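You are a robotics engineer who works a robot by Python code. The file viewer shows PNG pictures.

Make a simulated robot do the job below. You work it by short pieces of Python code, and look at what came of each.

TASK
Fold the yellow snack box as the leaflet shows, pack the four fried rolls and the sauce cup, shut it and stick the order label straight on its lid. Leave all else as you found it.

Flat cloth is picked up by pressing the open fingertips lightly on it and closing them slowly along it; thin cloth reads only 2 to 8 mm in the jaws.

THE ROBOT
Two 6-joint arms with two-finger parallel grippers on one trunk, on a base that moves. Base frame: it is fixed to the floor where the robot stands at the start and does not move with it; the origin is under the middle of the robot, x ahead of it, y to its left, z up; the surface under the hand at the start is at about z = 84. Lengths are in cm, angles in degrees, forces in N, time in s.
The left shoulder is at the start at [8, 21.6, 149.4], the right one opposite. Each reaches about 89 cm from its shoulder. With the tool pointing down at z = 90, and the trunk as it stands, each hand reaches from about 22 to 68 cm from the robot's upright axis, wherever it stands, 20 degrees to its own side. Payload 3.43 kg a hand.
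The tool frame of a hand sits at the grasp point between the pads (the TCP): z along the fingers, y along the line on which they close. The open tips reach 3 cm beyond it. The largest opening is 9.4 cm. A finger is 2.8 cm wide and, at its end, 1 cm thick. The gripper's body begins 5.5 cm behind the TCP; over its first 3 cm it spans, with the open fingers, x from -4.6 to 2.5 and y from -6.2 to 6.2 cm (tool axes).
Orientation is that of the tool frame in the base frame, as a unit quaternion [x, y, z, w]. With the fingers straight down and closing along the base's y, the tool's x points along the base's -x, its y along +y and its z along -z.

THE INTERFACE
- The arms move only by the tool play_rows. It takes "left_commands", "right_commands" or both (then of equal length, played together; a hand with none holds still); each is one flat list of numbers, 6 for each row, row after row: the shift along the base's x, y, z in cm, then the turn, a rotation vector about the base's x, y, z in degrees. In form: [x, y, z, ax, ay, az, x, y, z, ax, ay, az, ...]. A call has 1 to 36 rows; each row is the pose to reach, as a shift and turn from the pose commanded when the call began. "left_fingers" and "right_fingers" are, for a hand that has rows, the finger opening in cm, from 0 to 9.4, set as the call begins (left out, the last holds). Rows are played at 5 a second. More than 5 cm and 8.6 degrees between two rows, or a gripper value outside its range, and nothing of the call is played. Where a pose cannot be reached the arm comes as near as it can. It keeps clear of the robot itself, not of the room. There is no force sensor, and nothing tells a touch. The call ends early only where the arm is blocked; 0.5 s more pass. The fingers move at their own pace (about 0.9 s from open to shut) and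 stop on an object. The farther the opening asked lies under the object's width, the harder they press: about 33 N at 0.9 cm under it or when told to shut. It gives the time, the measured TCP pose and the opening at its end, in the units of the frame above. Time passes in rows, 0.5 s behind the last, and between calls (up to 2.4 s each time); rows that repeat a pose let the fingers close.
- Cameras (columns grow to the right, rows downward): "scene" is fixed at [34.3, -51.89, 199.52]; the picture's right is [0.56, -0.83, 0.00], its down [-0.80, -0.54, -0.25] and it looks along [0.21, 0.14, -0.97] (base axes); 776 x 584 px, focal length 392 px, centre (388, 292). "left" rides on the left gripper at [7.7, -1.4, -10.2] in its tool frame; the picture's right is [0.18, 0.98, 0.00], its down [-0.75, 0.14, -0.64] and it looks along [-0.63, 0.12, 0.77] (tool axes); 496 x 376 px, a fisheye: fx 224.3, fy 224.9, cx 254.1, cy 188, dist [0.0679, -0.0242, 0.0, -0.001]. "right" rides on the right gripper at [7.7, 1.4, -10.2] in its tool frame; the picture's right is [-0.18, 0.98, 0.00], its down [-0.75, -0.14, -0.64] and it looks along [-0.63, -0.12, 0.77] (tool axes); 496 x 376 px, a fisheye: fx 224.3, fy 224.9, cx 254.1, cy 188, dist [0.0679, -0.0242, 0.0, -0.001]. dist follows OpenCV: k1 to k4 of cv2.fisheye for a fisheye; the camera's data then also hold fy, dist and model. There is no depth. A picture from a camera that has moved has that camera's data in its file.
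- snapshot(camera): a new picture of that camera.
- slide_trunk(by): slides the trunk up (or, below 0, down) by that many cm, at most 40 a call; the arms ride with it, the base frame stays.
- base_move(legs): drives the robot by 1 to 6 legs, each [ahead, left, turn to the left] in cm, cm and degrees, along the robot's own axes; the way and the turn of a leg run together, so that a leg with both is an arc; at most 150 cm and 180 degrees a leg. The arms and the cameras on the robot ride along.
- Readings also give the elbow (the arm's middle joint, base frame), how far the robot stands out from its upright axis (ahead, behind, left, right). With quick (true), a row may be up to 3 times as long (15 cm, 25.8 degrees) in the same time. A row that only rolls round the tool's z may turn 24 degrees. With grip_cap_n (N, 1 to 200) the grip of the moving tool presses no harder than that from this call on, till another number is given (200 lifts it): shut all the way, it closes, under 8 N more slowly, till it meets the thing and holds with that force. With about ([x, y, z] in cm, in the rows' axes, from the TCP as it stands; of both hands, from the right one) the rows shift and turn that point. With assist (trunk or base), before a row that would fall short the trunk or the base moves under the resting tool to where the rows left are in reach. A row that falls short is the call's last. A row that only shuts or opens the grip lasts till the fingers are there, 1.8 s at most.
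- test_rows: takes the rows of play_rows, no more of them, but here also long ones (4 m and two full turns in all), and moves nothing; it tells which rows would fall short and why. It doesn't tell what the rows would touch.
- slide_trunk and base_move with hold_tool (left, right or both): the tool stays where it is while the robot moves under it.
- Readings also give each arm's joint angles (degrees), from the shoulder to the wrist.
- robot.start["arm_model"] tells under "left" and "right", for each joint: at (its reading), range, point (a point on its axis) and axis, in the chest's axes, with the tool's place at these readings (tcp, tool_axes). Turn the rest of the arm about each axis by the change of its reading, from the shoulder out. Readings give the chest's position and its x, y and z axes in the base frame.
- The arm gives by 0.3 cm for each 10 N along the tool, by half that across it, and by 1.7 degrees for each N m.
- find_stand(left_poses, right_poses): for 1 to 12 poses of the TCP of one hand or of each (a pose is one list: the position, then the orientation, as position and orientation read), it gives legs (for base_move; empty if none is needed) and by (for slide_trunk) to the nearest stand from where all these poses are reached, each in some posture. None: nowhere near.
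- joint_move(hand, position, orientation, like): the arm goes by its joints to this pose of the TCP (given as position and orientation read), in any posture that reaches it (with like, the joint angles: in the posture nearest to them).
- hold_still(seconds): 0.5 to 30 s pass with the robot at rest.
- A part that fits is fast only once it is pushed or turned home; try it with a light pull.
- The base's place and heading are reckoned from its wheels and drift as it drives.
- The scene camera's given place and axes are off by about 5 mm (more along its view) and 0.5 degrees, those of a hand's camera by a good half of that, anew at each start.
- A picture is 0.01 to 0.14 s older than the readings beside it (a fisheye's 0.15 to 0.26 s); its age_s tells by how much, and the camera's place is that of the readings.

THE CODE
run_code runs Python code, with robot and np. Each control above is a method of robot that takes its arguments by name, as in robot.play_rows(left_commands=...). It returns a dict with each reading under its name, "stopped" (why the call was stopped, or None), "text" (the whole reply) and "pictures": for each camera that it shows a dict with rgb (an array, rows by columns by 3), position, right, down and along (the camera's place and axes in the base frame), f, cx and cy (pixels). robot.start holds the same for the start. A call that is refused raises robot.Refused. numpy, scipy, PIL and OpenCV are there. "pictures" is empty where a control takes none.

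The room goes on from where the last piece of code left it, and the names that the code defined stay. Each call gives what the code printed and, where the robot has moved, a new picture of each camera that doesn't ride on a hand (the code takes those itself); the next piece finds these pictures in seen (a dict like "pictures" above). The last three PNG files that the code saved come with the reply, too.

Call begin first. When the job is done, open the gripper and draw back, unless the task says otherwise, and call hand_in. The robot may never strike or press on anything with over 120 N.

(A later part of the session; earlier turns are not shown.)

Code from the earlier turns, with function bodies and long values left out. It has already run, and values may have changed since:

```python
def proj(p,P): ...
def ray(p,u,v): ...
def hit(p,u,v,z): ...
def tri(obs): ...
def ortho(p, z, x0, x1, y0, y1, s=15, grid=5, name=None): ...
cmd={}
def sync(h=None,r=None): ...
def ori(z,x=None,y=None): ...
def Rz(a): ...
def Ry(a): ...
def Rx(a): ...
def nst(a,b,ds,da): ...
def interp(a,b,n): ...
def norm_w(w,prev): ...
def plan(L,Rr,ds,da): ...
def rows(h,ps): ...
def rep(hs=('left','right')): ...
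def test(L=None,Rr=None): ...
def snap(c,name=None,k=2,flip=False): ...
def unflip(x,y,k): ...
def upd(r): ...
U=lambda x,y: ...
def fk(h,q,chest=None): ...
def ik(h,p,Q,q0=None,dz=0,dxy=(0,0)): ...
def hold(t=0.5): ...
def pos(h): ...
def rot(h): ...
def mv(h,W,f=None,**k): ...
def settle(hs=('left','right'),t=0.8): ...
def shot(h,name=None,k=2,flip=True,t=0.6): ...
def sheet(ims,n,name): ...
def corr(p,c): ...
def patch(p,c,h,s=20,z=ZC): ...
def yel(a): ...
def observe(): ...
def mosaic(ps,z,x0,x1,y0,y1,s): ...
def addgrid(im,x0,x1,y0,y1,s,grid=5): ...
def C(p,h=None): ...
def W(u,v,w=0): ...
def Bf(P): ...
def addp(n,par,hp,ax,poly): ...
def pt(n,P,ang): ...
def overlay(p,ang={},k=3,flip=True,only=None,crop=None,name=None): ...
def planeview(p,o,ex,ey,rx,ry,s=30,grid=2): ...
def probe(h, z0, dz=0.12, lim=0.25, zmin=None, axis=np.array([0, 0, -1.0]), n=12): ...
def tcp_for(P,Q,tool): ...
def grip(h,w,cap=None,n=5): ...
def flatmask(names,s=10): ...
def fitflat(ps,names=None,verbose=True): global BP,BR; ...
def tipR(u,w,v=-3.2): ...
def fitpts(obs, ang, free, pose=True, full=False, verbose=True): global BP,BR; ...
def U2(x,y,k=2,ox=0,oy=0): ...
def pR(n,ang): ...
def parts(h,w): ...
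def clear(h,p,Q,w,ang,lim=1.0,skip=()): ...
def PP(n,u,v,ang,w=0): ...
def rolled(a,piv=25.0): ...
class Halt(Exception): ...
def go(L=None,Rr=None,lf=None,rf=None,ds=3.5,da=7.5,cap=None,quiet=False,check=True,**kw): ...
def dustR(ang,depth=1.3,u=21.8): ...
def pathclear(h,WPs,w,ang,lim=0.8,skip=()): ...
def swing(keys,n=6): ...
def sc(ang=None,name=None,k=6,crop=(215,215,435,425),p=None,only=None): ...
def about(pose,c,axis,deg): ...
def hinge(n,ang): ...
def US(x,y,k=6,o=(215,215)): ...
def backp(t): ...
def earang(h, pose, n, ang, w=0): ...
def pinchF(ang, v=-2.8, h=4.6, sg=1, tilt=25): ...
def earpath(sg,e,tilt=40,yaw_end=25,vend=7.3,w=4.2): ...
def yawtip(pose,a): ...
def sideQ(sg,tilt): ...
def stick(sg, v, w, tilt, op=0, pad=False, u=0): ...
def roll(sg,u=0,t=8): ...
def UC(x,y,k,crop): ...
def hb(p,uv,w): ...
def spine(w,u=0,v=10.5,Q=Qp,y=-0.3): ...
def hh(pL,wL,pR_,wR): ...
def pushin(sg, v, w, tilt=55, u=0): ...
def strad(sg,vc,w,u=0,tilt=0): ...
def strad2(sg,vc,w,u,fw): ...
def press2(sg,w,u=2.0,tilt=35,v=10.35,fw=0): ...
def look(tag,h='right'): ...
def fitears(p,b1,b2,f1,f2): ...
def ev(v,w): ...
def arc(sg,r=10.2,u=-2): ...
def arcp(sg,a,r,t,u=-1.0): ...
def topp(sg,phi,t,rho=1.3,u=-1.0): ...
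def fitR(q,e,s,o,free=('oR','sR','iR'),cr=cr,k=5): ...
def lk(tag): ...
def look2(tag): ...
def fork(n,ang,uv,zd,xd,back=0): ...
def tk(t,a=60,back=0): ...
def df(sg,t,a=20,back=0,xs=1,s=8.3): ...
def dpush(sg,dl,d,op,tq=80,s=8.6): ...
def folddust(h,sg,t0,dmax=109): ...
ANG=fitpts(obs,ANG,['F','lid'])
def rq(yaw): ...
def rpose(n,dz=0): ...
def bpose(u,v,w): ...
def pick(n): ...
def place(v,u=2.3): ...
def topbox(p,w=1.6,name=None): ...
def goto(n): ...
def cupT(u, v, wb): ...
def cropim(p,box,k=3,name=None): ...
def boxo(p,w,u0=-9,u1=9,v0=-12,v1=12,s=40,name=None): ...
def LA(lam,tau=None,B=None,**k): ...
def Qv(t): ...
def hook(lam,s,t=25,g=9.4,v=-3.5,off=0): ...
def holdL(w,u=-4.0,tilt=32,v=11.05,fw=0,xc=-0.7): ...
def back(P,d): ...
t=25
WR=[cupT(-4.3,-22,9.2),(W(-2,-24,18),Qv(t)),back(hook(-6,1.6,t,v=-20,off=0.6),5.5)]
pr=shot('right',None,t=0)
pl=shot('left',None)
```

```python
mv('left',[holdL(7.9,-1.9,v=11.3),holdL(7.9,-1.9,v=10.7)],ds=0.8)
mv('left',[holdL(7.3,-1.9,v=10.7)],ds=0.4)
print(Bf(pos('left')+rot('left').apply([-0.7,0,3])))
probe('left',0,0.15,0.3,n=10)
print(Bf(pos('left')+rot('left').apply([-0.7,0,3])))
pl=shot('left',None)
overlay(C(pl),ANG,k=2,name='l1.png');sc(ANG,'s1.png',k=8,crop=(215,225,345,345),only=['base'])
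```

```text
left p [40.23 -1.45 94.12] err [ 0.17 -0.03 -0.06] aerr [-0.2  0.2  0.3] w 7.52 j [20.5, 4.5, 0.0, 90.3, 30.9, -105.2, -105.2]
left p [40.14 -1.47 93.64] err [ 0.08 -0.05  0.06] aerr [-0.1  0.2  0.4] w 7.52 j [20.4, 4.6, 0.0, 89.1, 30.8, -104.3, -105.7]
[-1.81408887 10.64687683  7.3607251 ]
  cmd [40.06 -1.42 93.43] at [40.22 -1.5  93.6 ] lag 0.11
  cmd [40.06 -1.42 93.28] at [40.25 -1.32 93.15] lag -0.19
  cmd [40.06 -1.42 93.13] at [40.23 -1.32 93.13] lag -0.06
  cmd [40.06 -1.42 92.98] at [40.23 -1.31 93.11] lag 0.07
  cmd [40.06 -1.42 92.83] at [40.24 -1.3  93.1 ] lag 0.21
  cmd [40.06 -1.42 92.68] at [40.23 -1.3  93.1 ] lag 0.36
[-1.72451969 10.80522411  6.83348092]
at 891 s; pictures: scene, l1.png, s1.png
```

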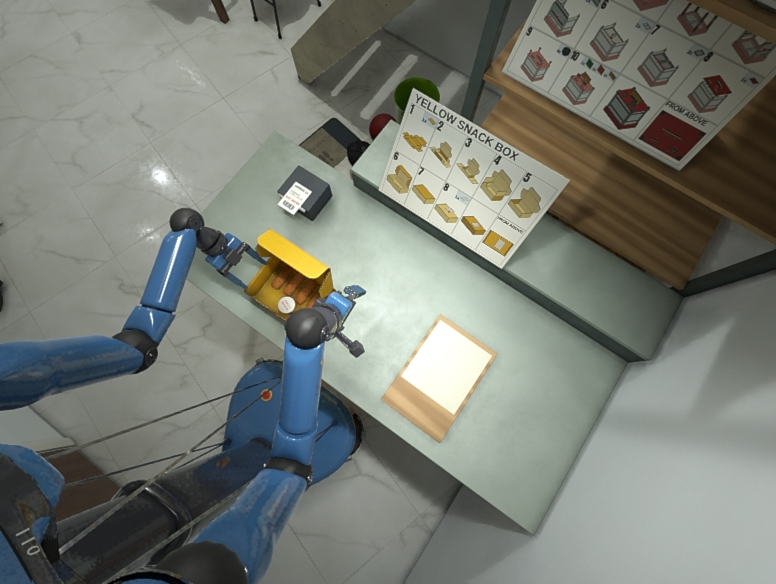

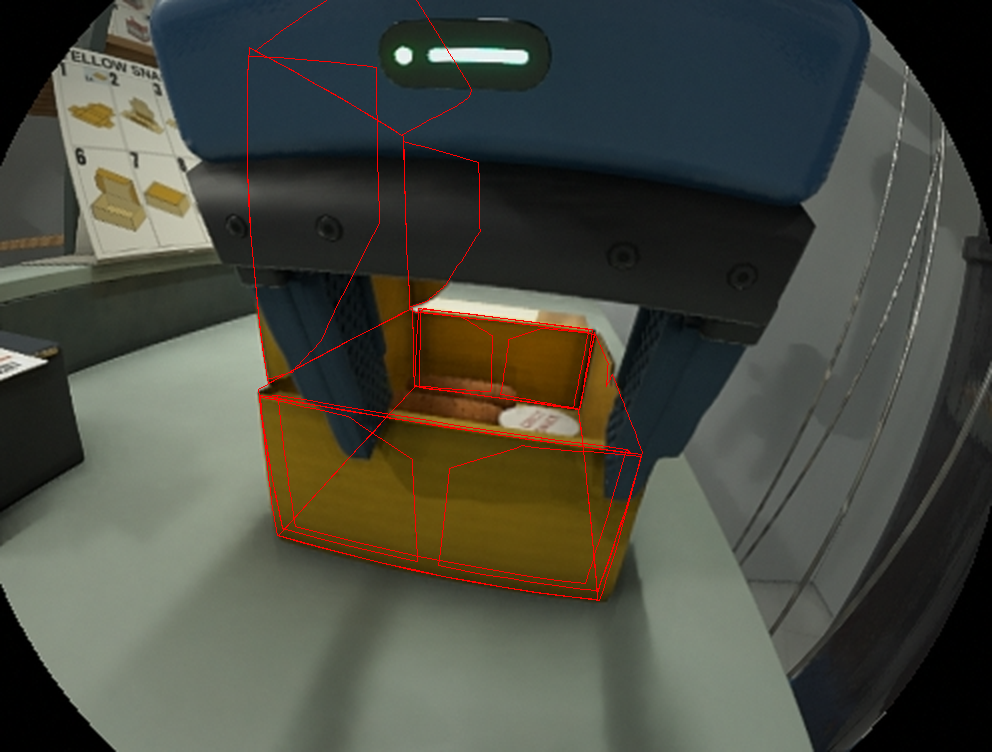

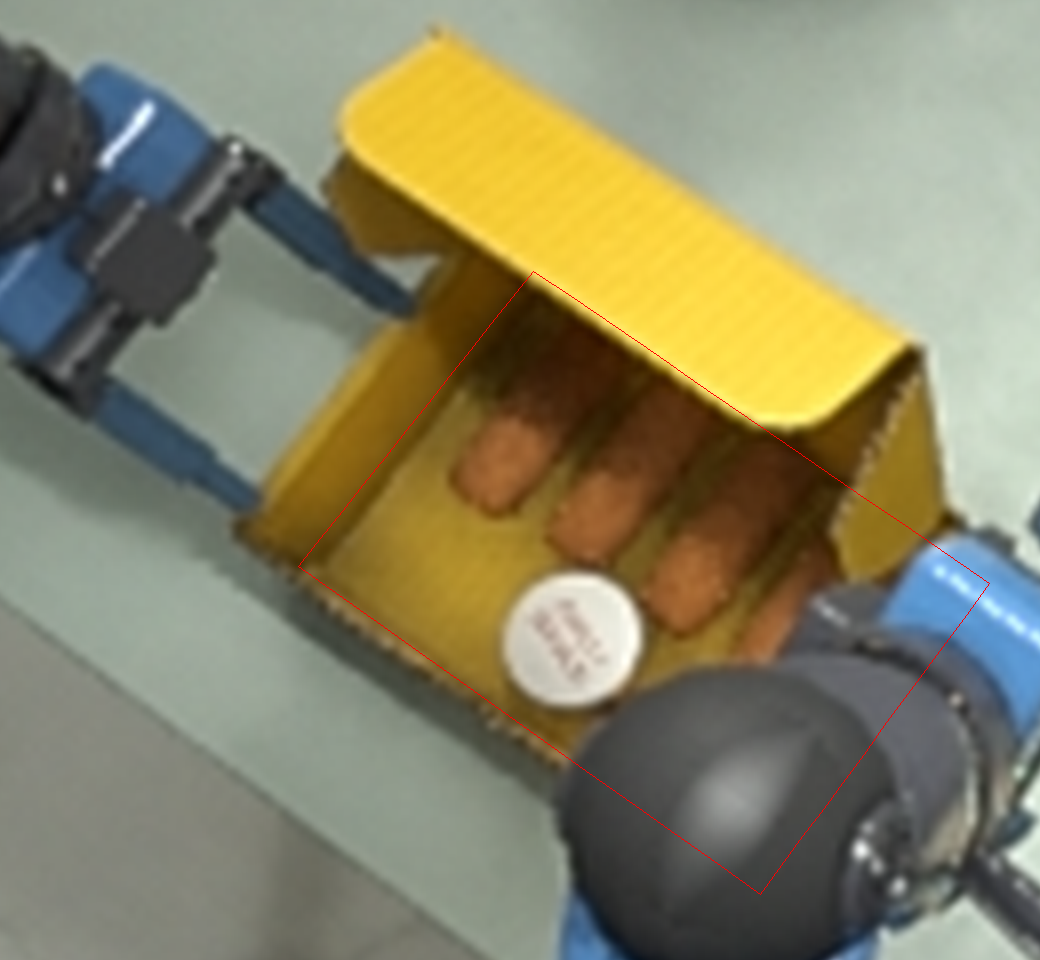

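```python
mv('right',[back(hook(-6,1.6,off=0.6),5.5)],ds=3)
mv('right',[hook(-6,1.6,off=0.6)],ds=1.2)
p0=shot('right',None)
mv('right',[hook(l,s) for l,s in((-6,1.7),(2,1.9),(10,2.1),(17,2.3),(24,2.5))],ds=0.8)
pr=shot('right',None);pl=shot('left',None,t=0);rep()
a=LA(24)
sheet([overlay(C(p0),ANG,k=2,only=['lid','tuck','dR']).crop((100,200,800,600)),overlay(C(pr),a,k=2,only=['lid','tuck','dR','base']).crop((100,200,800,600))],1,'r1.png')
overlay(C(pl),a,k=2,only=['lid','tuck','dL','dR','base'],name='l1.png');sc(a,'s1.png',k=7,crop=(215,205,365,345),only=['base','lid','tuck'])
```

```text
right p [ 44.45 -17.81 109.29] err [-0.26  0.04  0.16] aerr [ 0.1 -0.2 -0.1] w 9.39 j [-42.9, 16.8, 0.0, 103.8, -17.4, -101.2, -52.8]
right p [ 46.86 -17.89 104.27] err [-0.18 -0.01  0.13] aerr [ 0.1 -0.2 -0.1] w 9.39 j [-40.9, 16.8, 0.0, 94.2, -16.4, -91.4, -51.8]
right p [ 39.51 -17.73 102.59] err [-0.12  0.07  0.13] aerr [-0.1 -0.3  0.1] w 9.39 j [-48.0, 8.2, 0.0, 102.8, -18.8, -93.4, -45.5]
left p [40.26 -1.53 93.27] err [ 0.2  -0.11  0.59] aerr [-0.4 -0.1  0.3] w 7.53 j [20.8, 4.8, 0.0, 88.0, 31.1, -103.6, -106.6]
right p [ 39.53 -17.72 102.56] err [-0.1   0.08  0.1 ] aerr [-0.  -0.3 -0.1] w 9.39 j [-48.0, 8.2, 0.0, 102.7, -18.8, -93.4, -45.4]
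at 898 s; pictures: scene, r1.png, l1.png, s1.png
```

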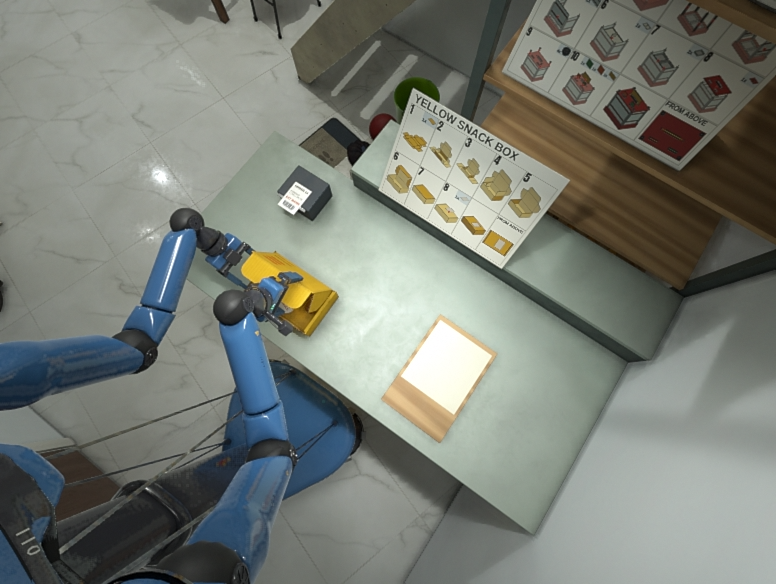

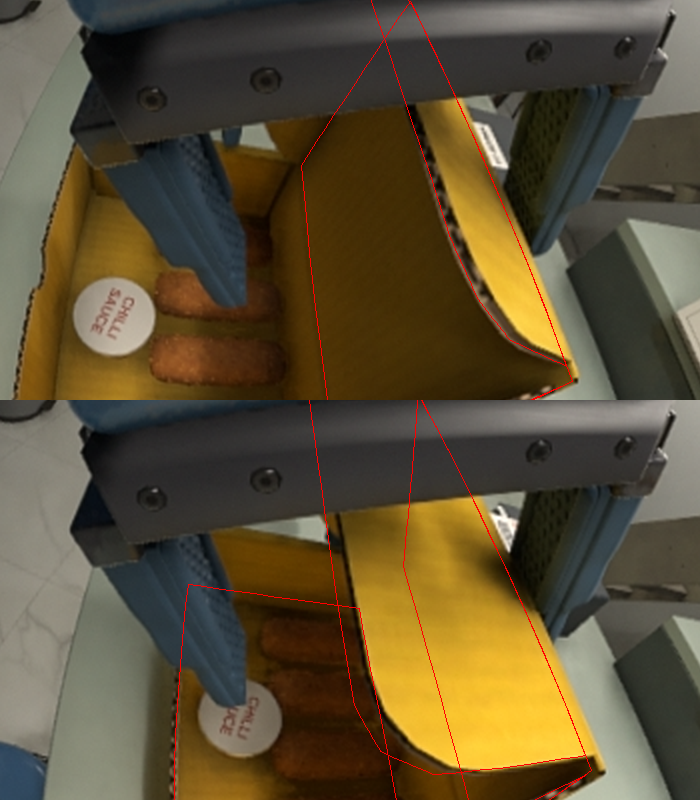

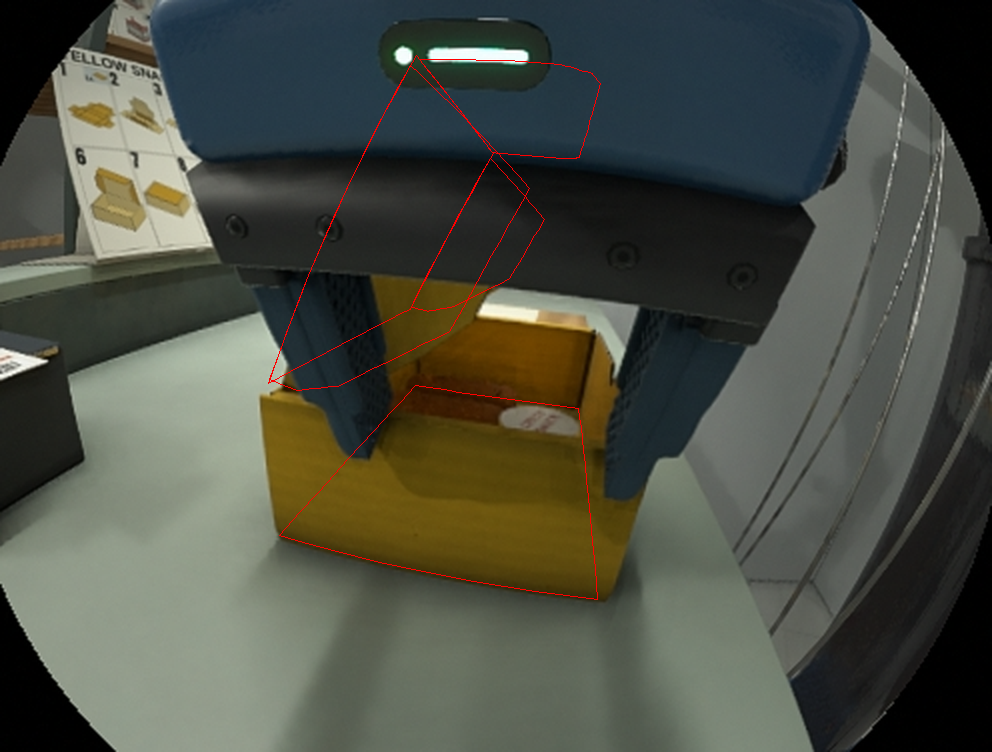

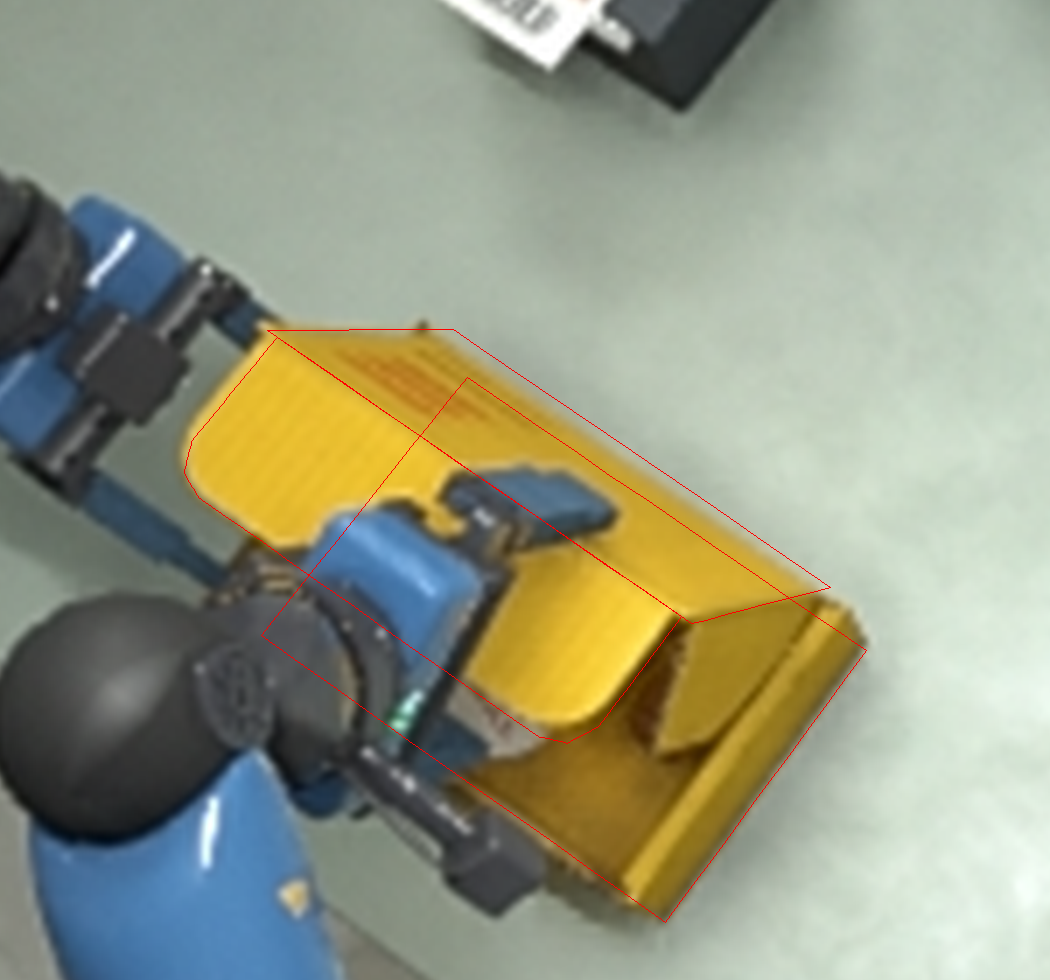

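```python
def look3(a,tag=''):
    pr=shot('right',None);pl=shot('left',None,t=0);rep()
    ims=[cropim(pl,(110,110,370,310),3),cropim(pr,(70,140,330,376),3)]
    s=snap('scene',None,1,False) if False else None
    return pl,pr
mv('right',[hook(l,s) for l,s in((31,2.6),(38,2.7))],ds=0.6)
pl1,pr1=look3(None)
mv('right',[hook(l,s) for l,s in((44,2.8),(50,2.9))],ds=0.5)
pl2,pr2=look3(None)
sheet([cropim(pl1,(110,110,370,310),2),cropim(pl2,(110,110,370,310),2),cropim(pr1,(80,150,340,376),2),cropim(pr2,(80,150,340,376),2)],2,'l1.png')
sc(LA(50,B=89),'s1.png',k=7,crop=(215,205,365,345),only=['base','lid','tuck'])
```

```text
right p [ 37.19 -17.71 101.09] err [-0.07  0.07  0.16] aerr [-0.1 -0.6 -0. ] w 9.39 j [-50.7, 5.3, 0.0, 103.6, -19.8, -92.2, -42.3]
left p [40.26 -1.52 93.26] err [ 0.2  -0.1   0.58] aerr [-0.5  0.1  0.2] w 7.54 j [20.8, 4.8, 0.0, 87.9, 31.1, -103.5, -106.6]
right p [ 37.2  -17.71 101.09] err [-0.06  0.07  0.16] aerr [-0.  -0.7  0. ] w 9.39 j [-50.7, 5.3, 0.0, 103.6, -19.7, -92.3, -42.3]
right p [ 35.45 -17.76  99.39] err [-0.21 -0.    0.17] aerr [-0.1 -0.6 -0. ] w 9.39 j [-52.6, 3.1, 0.0, 103.2, -20.2, -90.4, -39.8]
left p [40.26 -1.51 93.25] err [ 0.2  -0.09  0.57] aerr [-0.5  0.1  0.2] w 7.54 j [20.8, 4.8, 0.0, 87.9, 31.1, -103.5, -106.5]
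right p [ 35.46 -17.76  99.39] err [-0.2  -0.    0.17] aerr [ 0.  -0.4  0. ] w 9.39 j [-52.6, 3.2, 0.0, 103.2, -20.2, -90.4, -39.8]
at 903 s; pictures: scene, l1.png, s1.png
```

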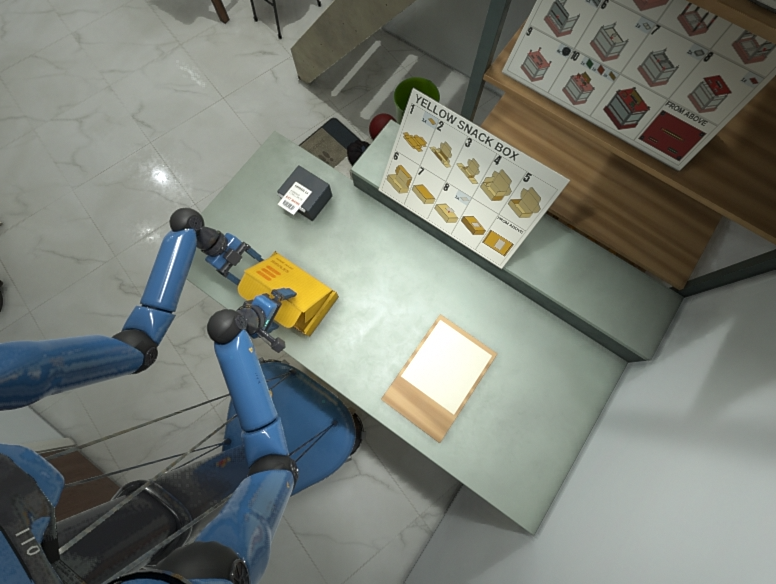

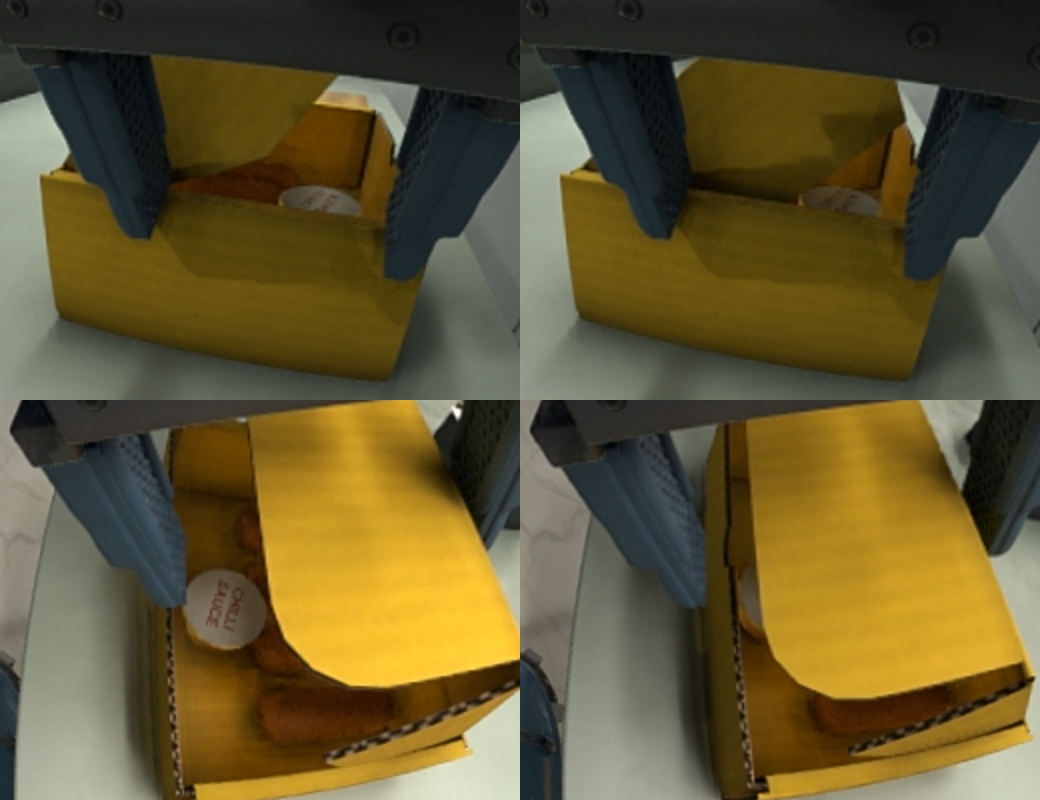

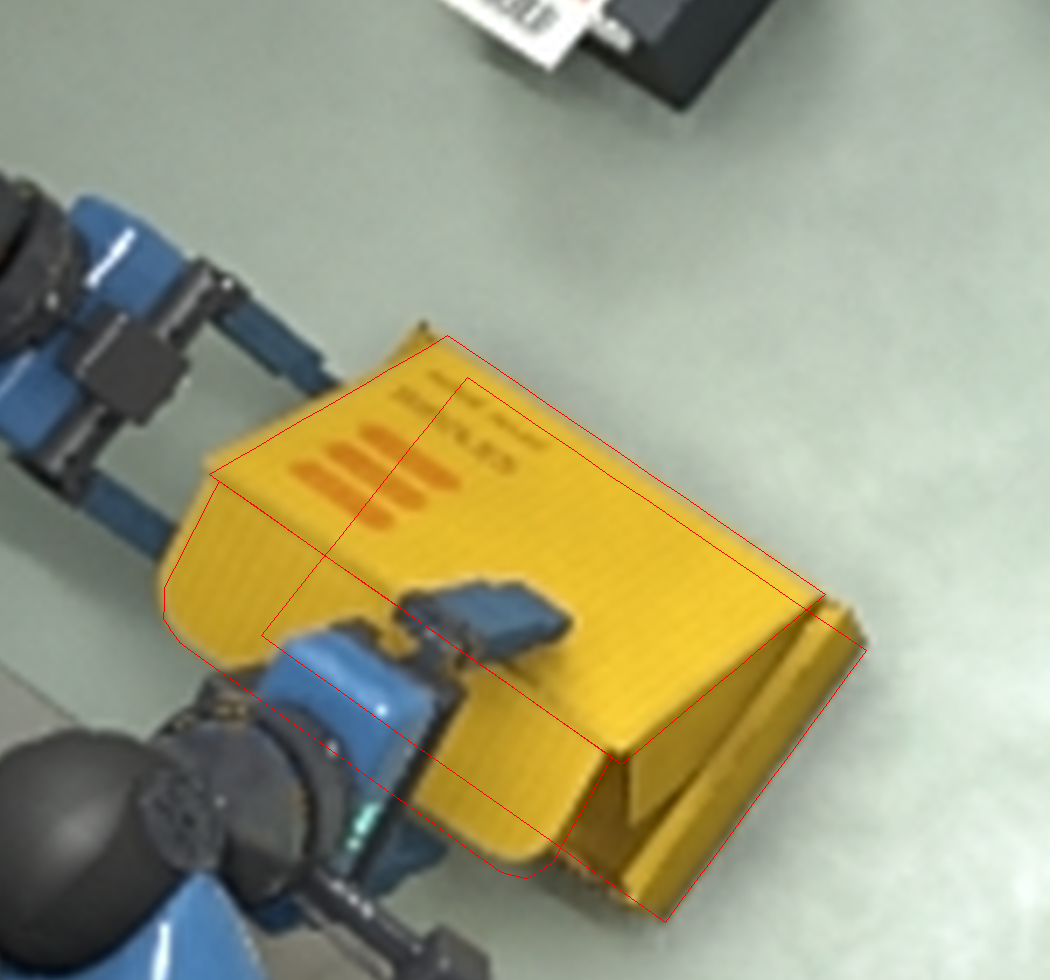

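```python
mv('right',[hook(l,s) for l,s in((54,2.9),(58,2.9))],ds=0.4)
pl1,pr1=look3(None)
err=pos('right')-cmd['right'][0]
if np.linalg.norm(err)<0.45:
    mv('right',[hook(l,s) for l,s in((63,2.9),(68,2.9))],ds=0.4)
pl2,pr2=look3(None)
sheet([cropim(pl1,(110,110,370,310),2),cropim(pl2,(110,110,370,310),2),cropim(pr1,(80,150,340,376),2),cropim(pr2,(80,150,340,376),2)],2,'l1.png')
sc(LA(68,B=89),'s1.png',k=7,crop=(215,205,365,345),only=['base','lid','tuck'])
```

```text
right p [ 34.53 -17.68  98.22] err [-0.17  0.07  0.22] aerr [-0.  -0.3 -0.1] w 9.39 j [-53.8, 2.1, 0.0, 102.2, -20.5, -89.0, -37.9]
left p [40.26 -1.52 93.25] err [ 0.2  -0.1   0.57] aerr [-0.5 -0.1  0.4] w 7.54 j [20.8, 4.8, 0.0, 87.9, 31.1, -103.5, -106.6]
right p [ 34.53 -17.67  98.22] err [-0.17  0.08  0.22] aerr [-0.  -0.3 -0.1] w 9.39 j [-53.8, 2.1, 0.0, 102.2, -20.5, -89.0, -37.9]
right p [ 33.73 -17.72  96.36] err [-0.03  0.02  0.06] aerr [-0.  -0.5  0. ] w 9.39 j [-55.0, 0.9, 0.0, 100.5, -20.8, -86.6, -35.9]
left p [40.26 -1.51 93.25] err [ 0.2  -0.09  0.57] aerr [-0.5 -0.1  0.4] w 7.54 j [20.8, 4.8, 0.0, 87.9, 31.1, -103.5, -106.6]
right p [ 33.74 -17.71  96.37] err [-0.02  0.03  0.07] aerr [ 0.  -0.4  0.1] w 9.39 j [-54.9, 1.0, 0.0, 100.4, -20.8, -86.6, -35.9]
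at 906 s; pictures: scene, l1.png, s1.png
```

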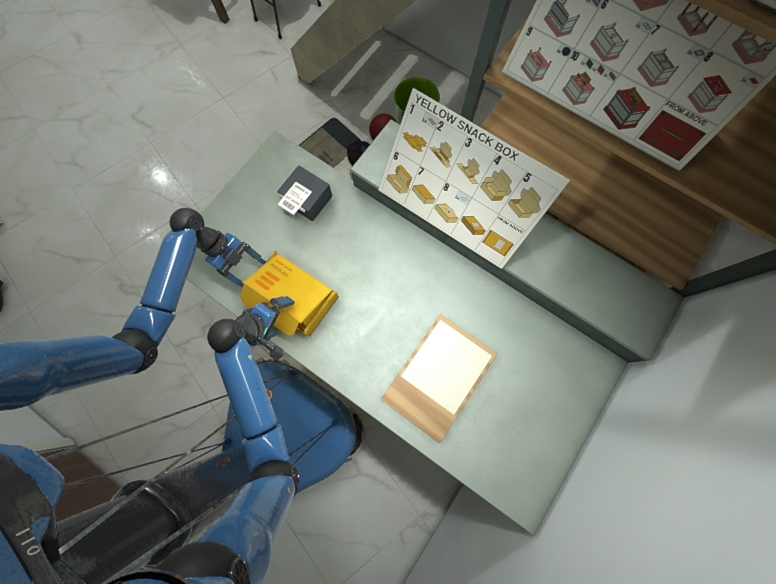

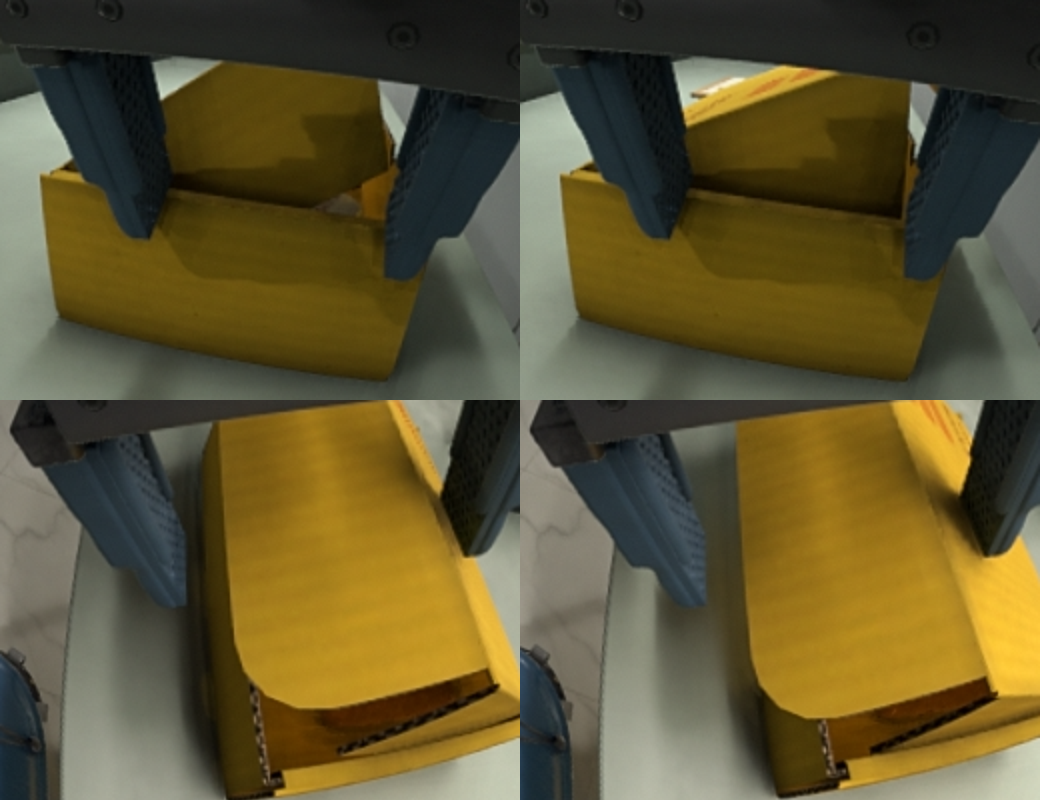

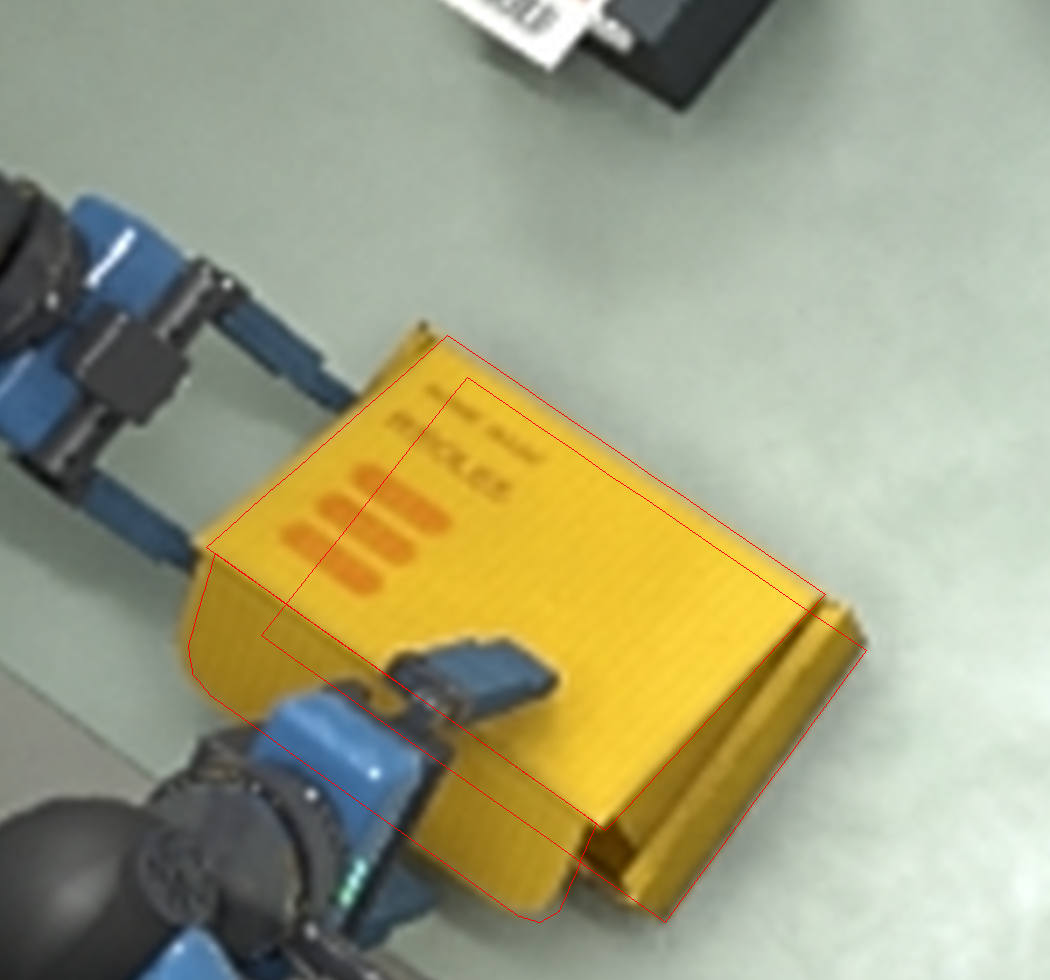

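```python
mv('right',[hook(l,s) for l,s in((75,2.9),(82,2.9))],ds=0.5)
hold(1.5)
pl1,pr1=look3(None)
mv('right',[hook(l,s) for l,s in((74,2.9),(66,2.9),(58,2.9),(50,2.9),(42,2.9),(34,2.7))],ds=0.8)
pl2,pr2=look3(None)
sheet([cropim(pl1,(110,110,370,310),2),cropim(pl2,(110,110,370,310),2),cropim(pr1,(80,150,340,376),2),cropim(pr2,(80,150,340,376),2)],2,'l1.png')
sc(LA(45,B=88),'s1.png',k=7,crop=(215,205,365,345),only=['base','lid','tuck'])
```

```text
right p [ 32.79 -17.75  94.03] err [-0.18 -0.02  0.31] aerr [-0.1 -0.5  0.1] w 9.39 j [-56.1, 0.0, 0.0, 97.0, -21.2, -82.8, -33.3]
left p [40.26 -1.51 93.25] err [ 0.2  -0.09  0.57] aerr [-0.5 -0.1  0.4] w 7.54 j [20.8, 4.8, 0.0, 87.9, 31.1, -103.5, -106.6]
right p [ 32.8  -17.73  94.01] err [-0.17  0.    0.29] aerr [-0.  -0.5  0. ] w 9.39 j [-56.1, 0.0, 0.0, 96.9, -21.2, -82.9, -33.2]
right p [ 37.75 -17.66 101.42] err [-0.17  0.12  0.05] aerr [-0.  -0.2  0.3] w 9.39 j [-49.8, 6.1, 0.0, 103.5, -19.1, -92.7, -43.4]
left p [40.26 -1.51 93.25] err [ 0.2  -0.09  0.57] aerr [-0.5 -0.1  0.3] w 7.54 j [20.8, 4.8, 0.0, 87.9, 31.1, -103.5, -106.6]
right p [ 37.74 -17.68 101.41] err [-0.18  0.1   0.04] aerr [-0.  -0.3 -0.1] w 9.39 j [-49.8, 6.0, 0.0, 103.5, -19.2, -92.7, -43.3]
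at 914 s; pictures: scene, l1.png, s1.png
```

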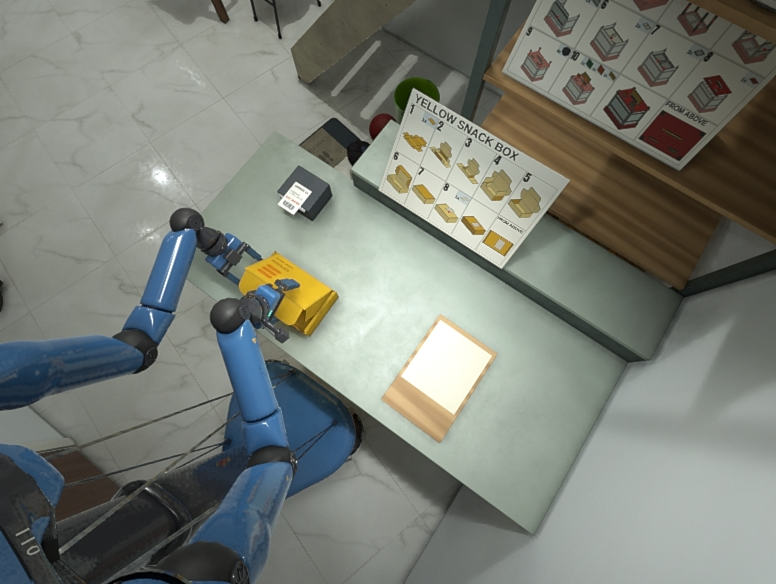

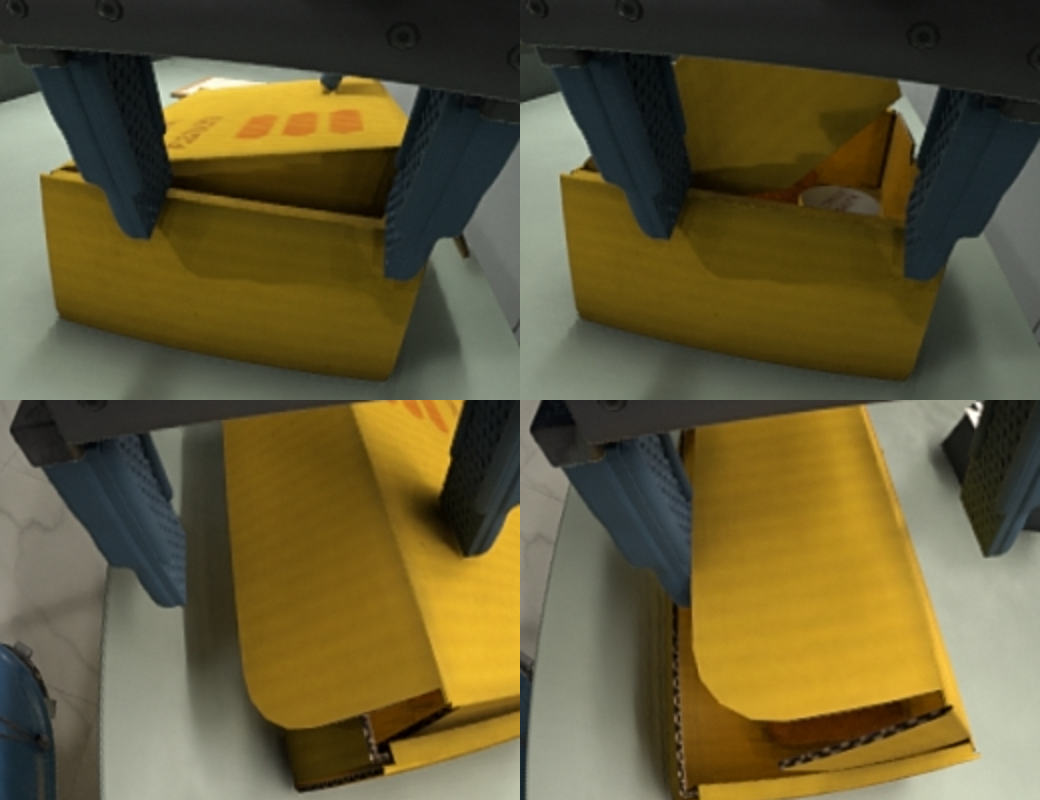

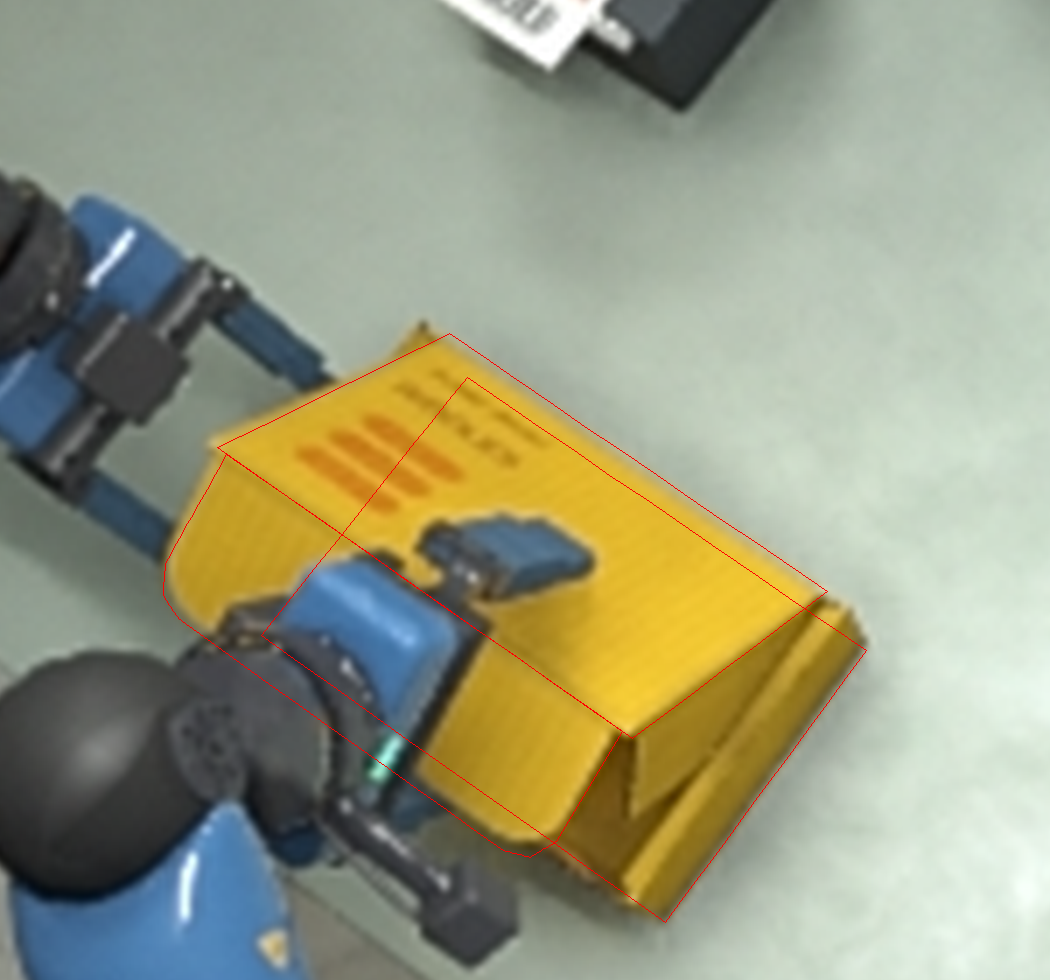

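```python
a=LA(45,B=88)
overlay(C(pr2),a,k=4,only=['lid','tuck','dR','F','oR','B'],crop=(130,140,350,376),name='r1.png')
overlay(C(pr1),LA(80,B=88),k=4,only=['lid','tuck','dR','F','oR','B'],crop=(160,140,380,376),name='r2.png')
```

```text
at 914 s; pictures: r1.png, r2.png
```

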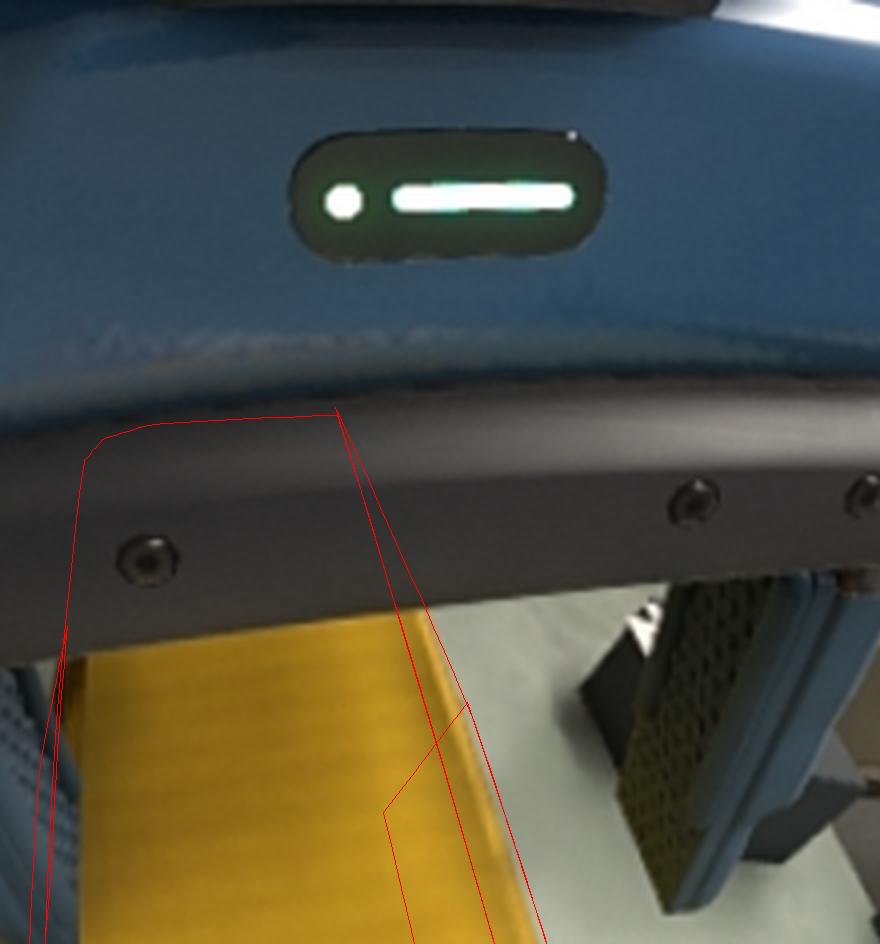

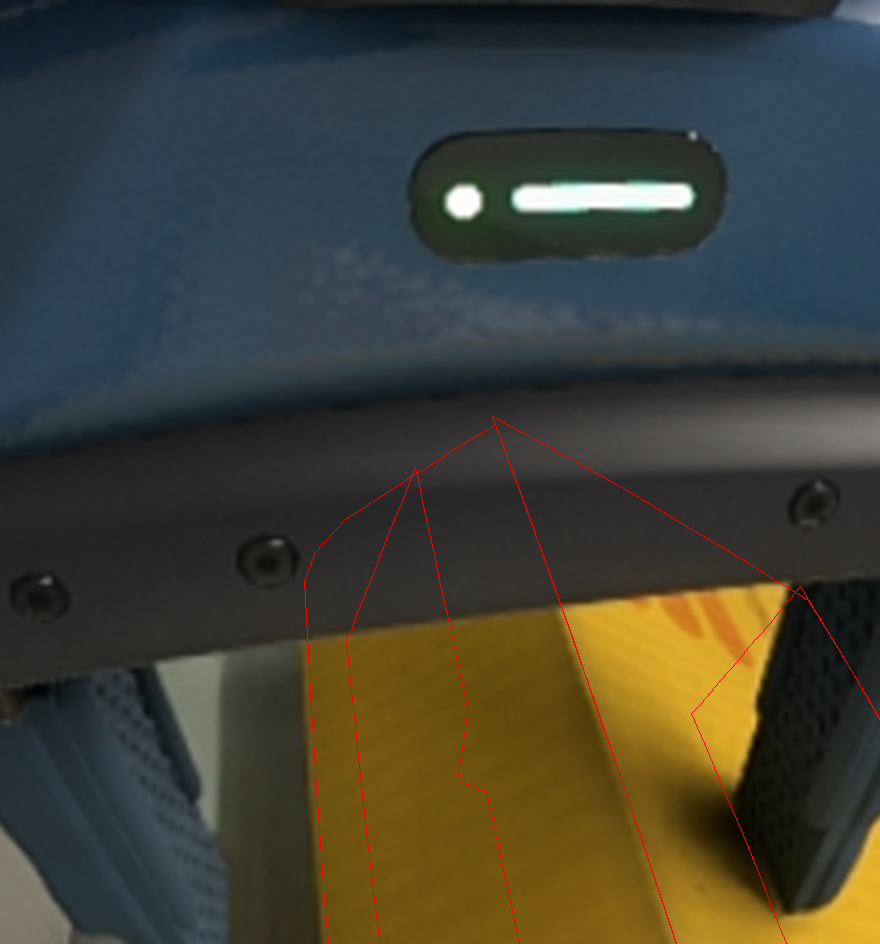

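```python
def ov(p,a,box=(130,140,350,376),k=4,only=('lid','tuck','dR','F','oR','B'),name=None):
    im=overlay(C(p),a,k=k,only=list(only)).crop([c*k for c in box])
    if name: im.save(name)
    return im
def UF(x,y,box=(130,140,350,376),k=4): return np.array([496-(box[0]+x/k)-.5,376-(box[1]+y/k)-.5])
ov(pr2,LA(45,B=88),name='r1.png');ov(pr1,LA(80,B=88),name='r2.png')
```

```text
at 914 s; pictures: r1.png, r2.png
```

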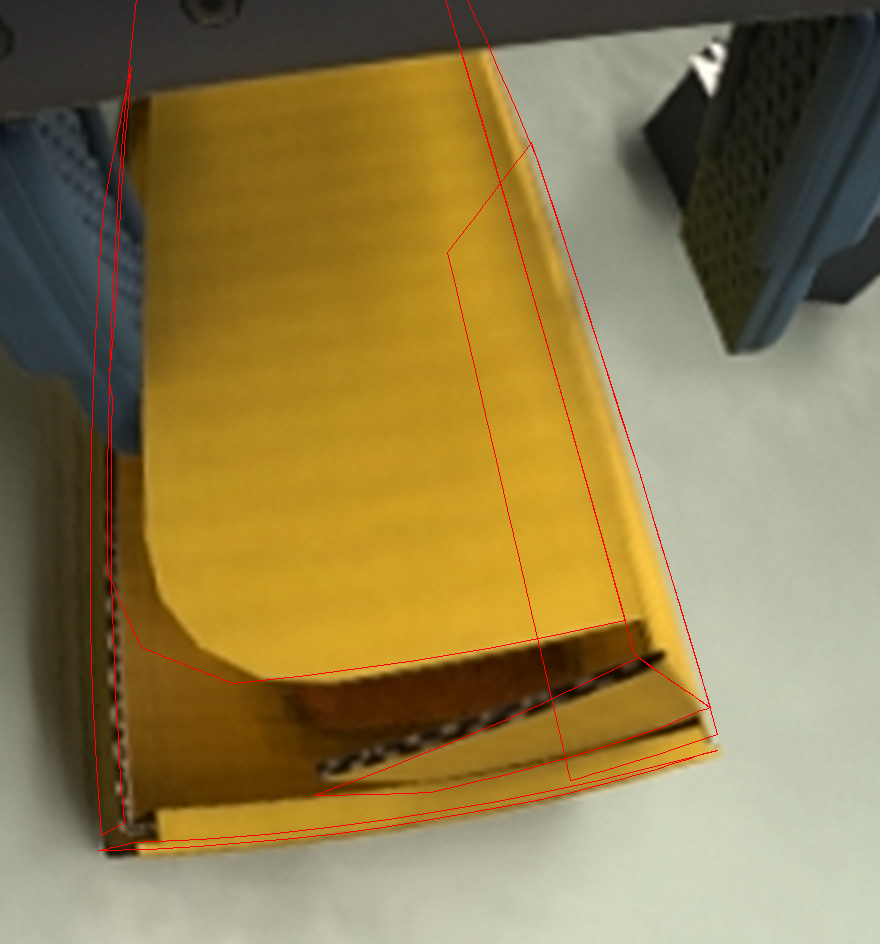

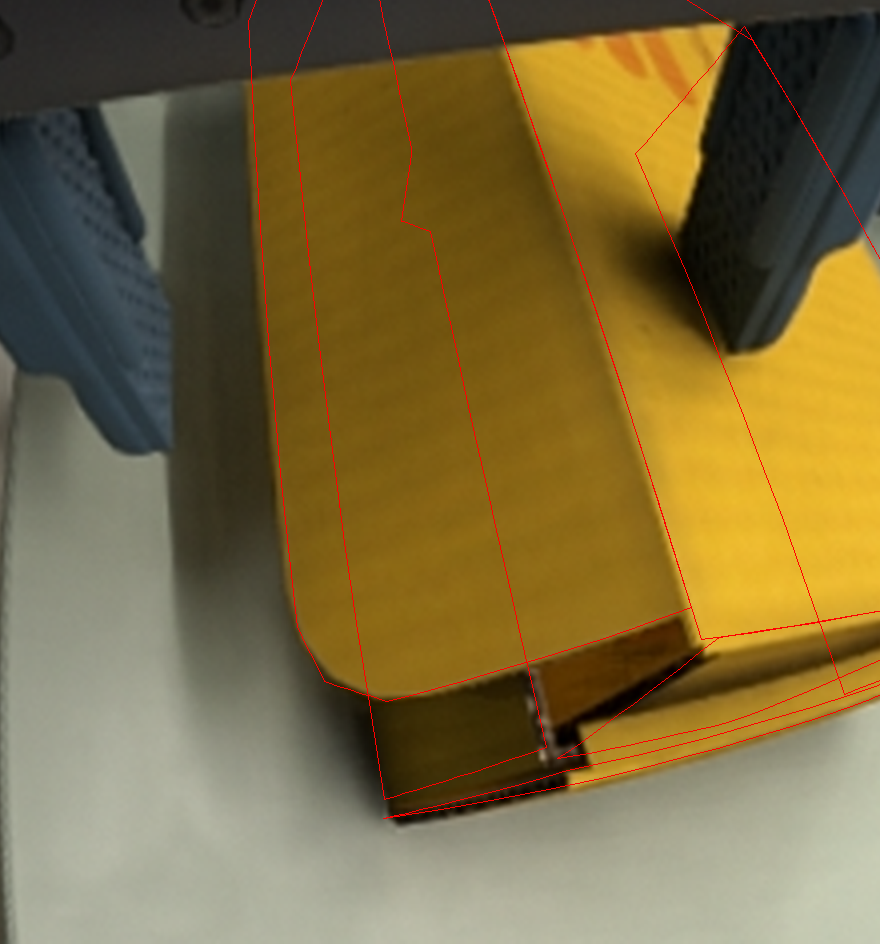

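```python
mv('right',[hook(41,2.7)],ds=0.6)
pa=shot('right',None)
mv('right',[back(hook(41,2.7),4.0)],ds=1.0)
pl2,pr2=look3(None)
ov(pa,LA(47,B=88),name='r1.png');ov(pr2,LA(47,B=88),name='r2.png')
```

```text
right p [ 36.75 -17.77 100.67] err [-0.04  0.    0.1 ] aerr [-0.  -0.3 -0.1] w 9.39 j [-51.1, 4.7, 0.0, 103.7, -19.6, -92.0, -41.8]
right p [ 35.09 -17.8  104.42] err [-0.01 -0.05  0.23] aerr [-0.  -0.3 -0.1] w 9.39 j [-53.3, 4.6, 0.0, 110.7, -20.4, -99.2, -42.3]
left p [40.26 -1.51 93.25] err [ 0.2  -0.09  0.57] aerr [-0.5 -0.1  0.3] w 7.54 j [20.8, 4.8, 0.0, 87.9, 31.1, -103.5, -106.6]
right p [ 35.1  -17.82 104.39] err [-0.   -0.07  0.2 ] aerr [-0.  -0.3 -0.1] w 9.39 j [-53.3, 4.6, 0.0, 110.7, -20.4, -99.1, -42.3]
at 917 s; pictures: scene, r1.png, r2.png
```

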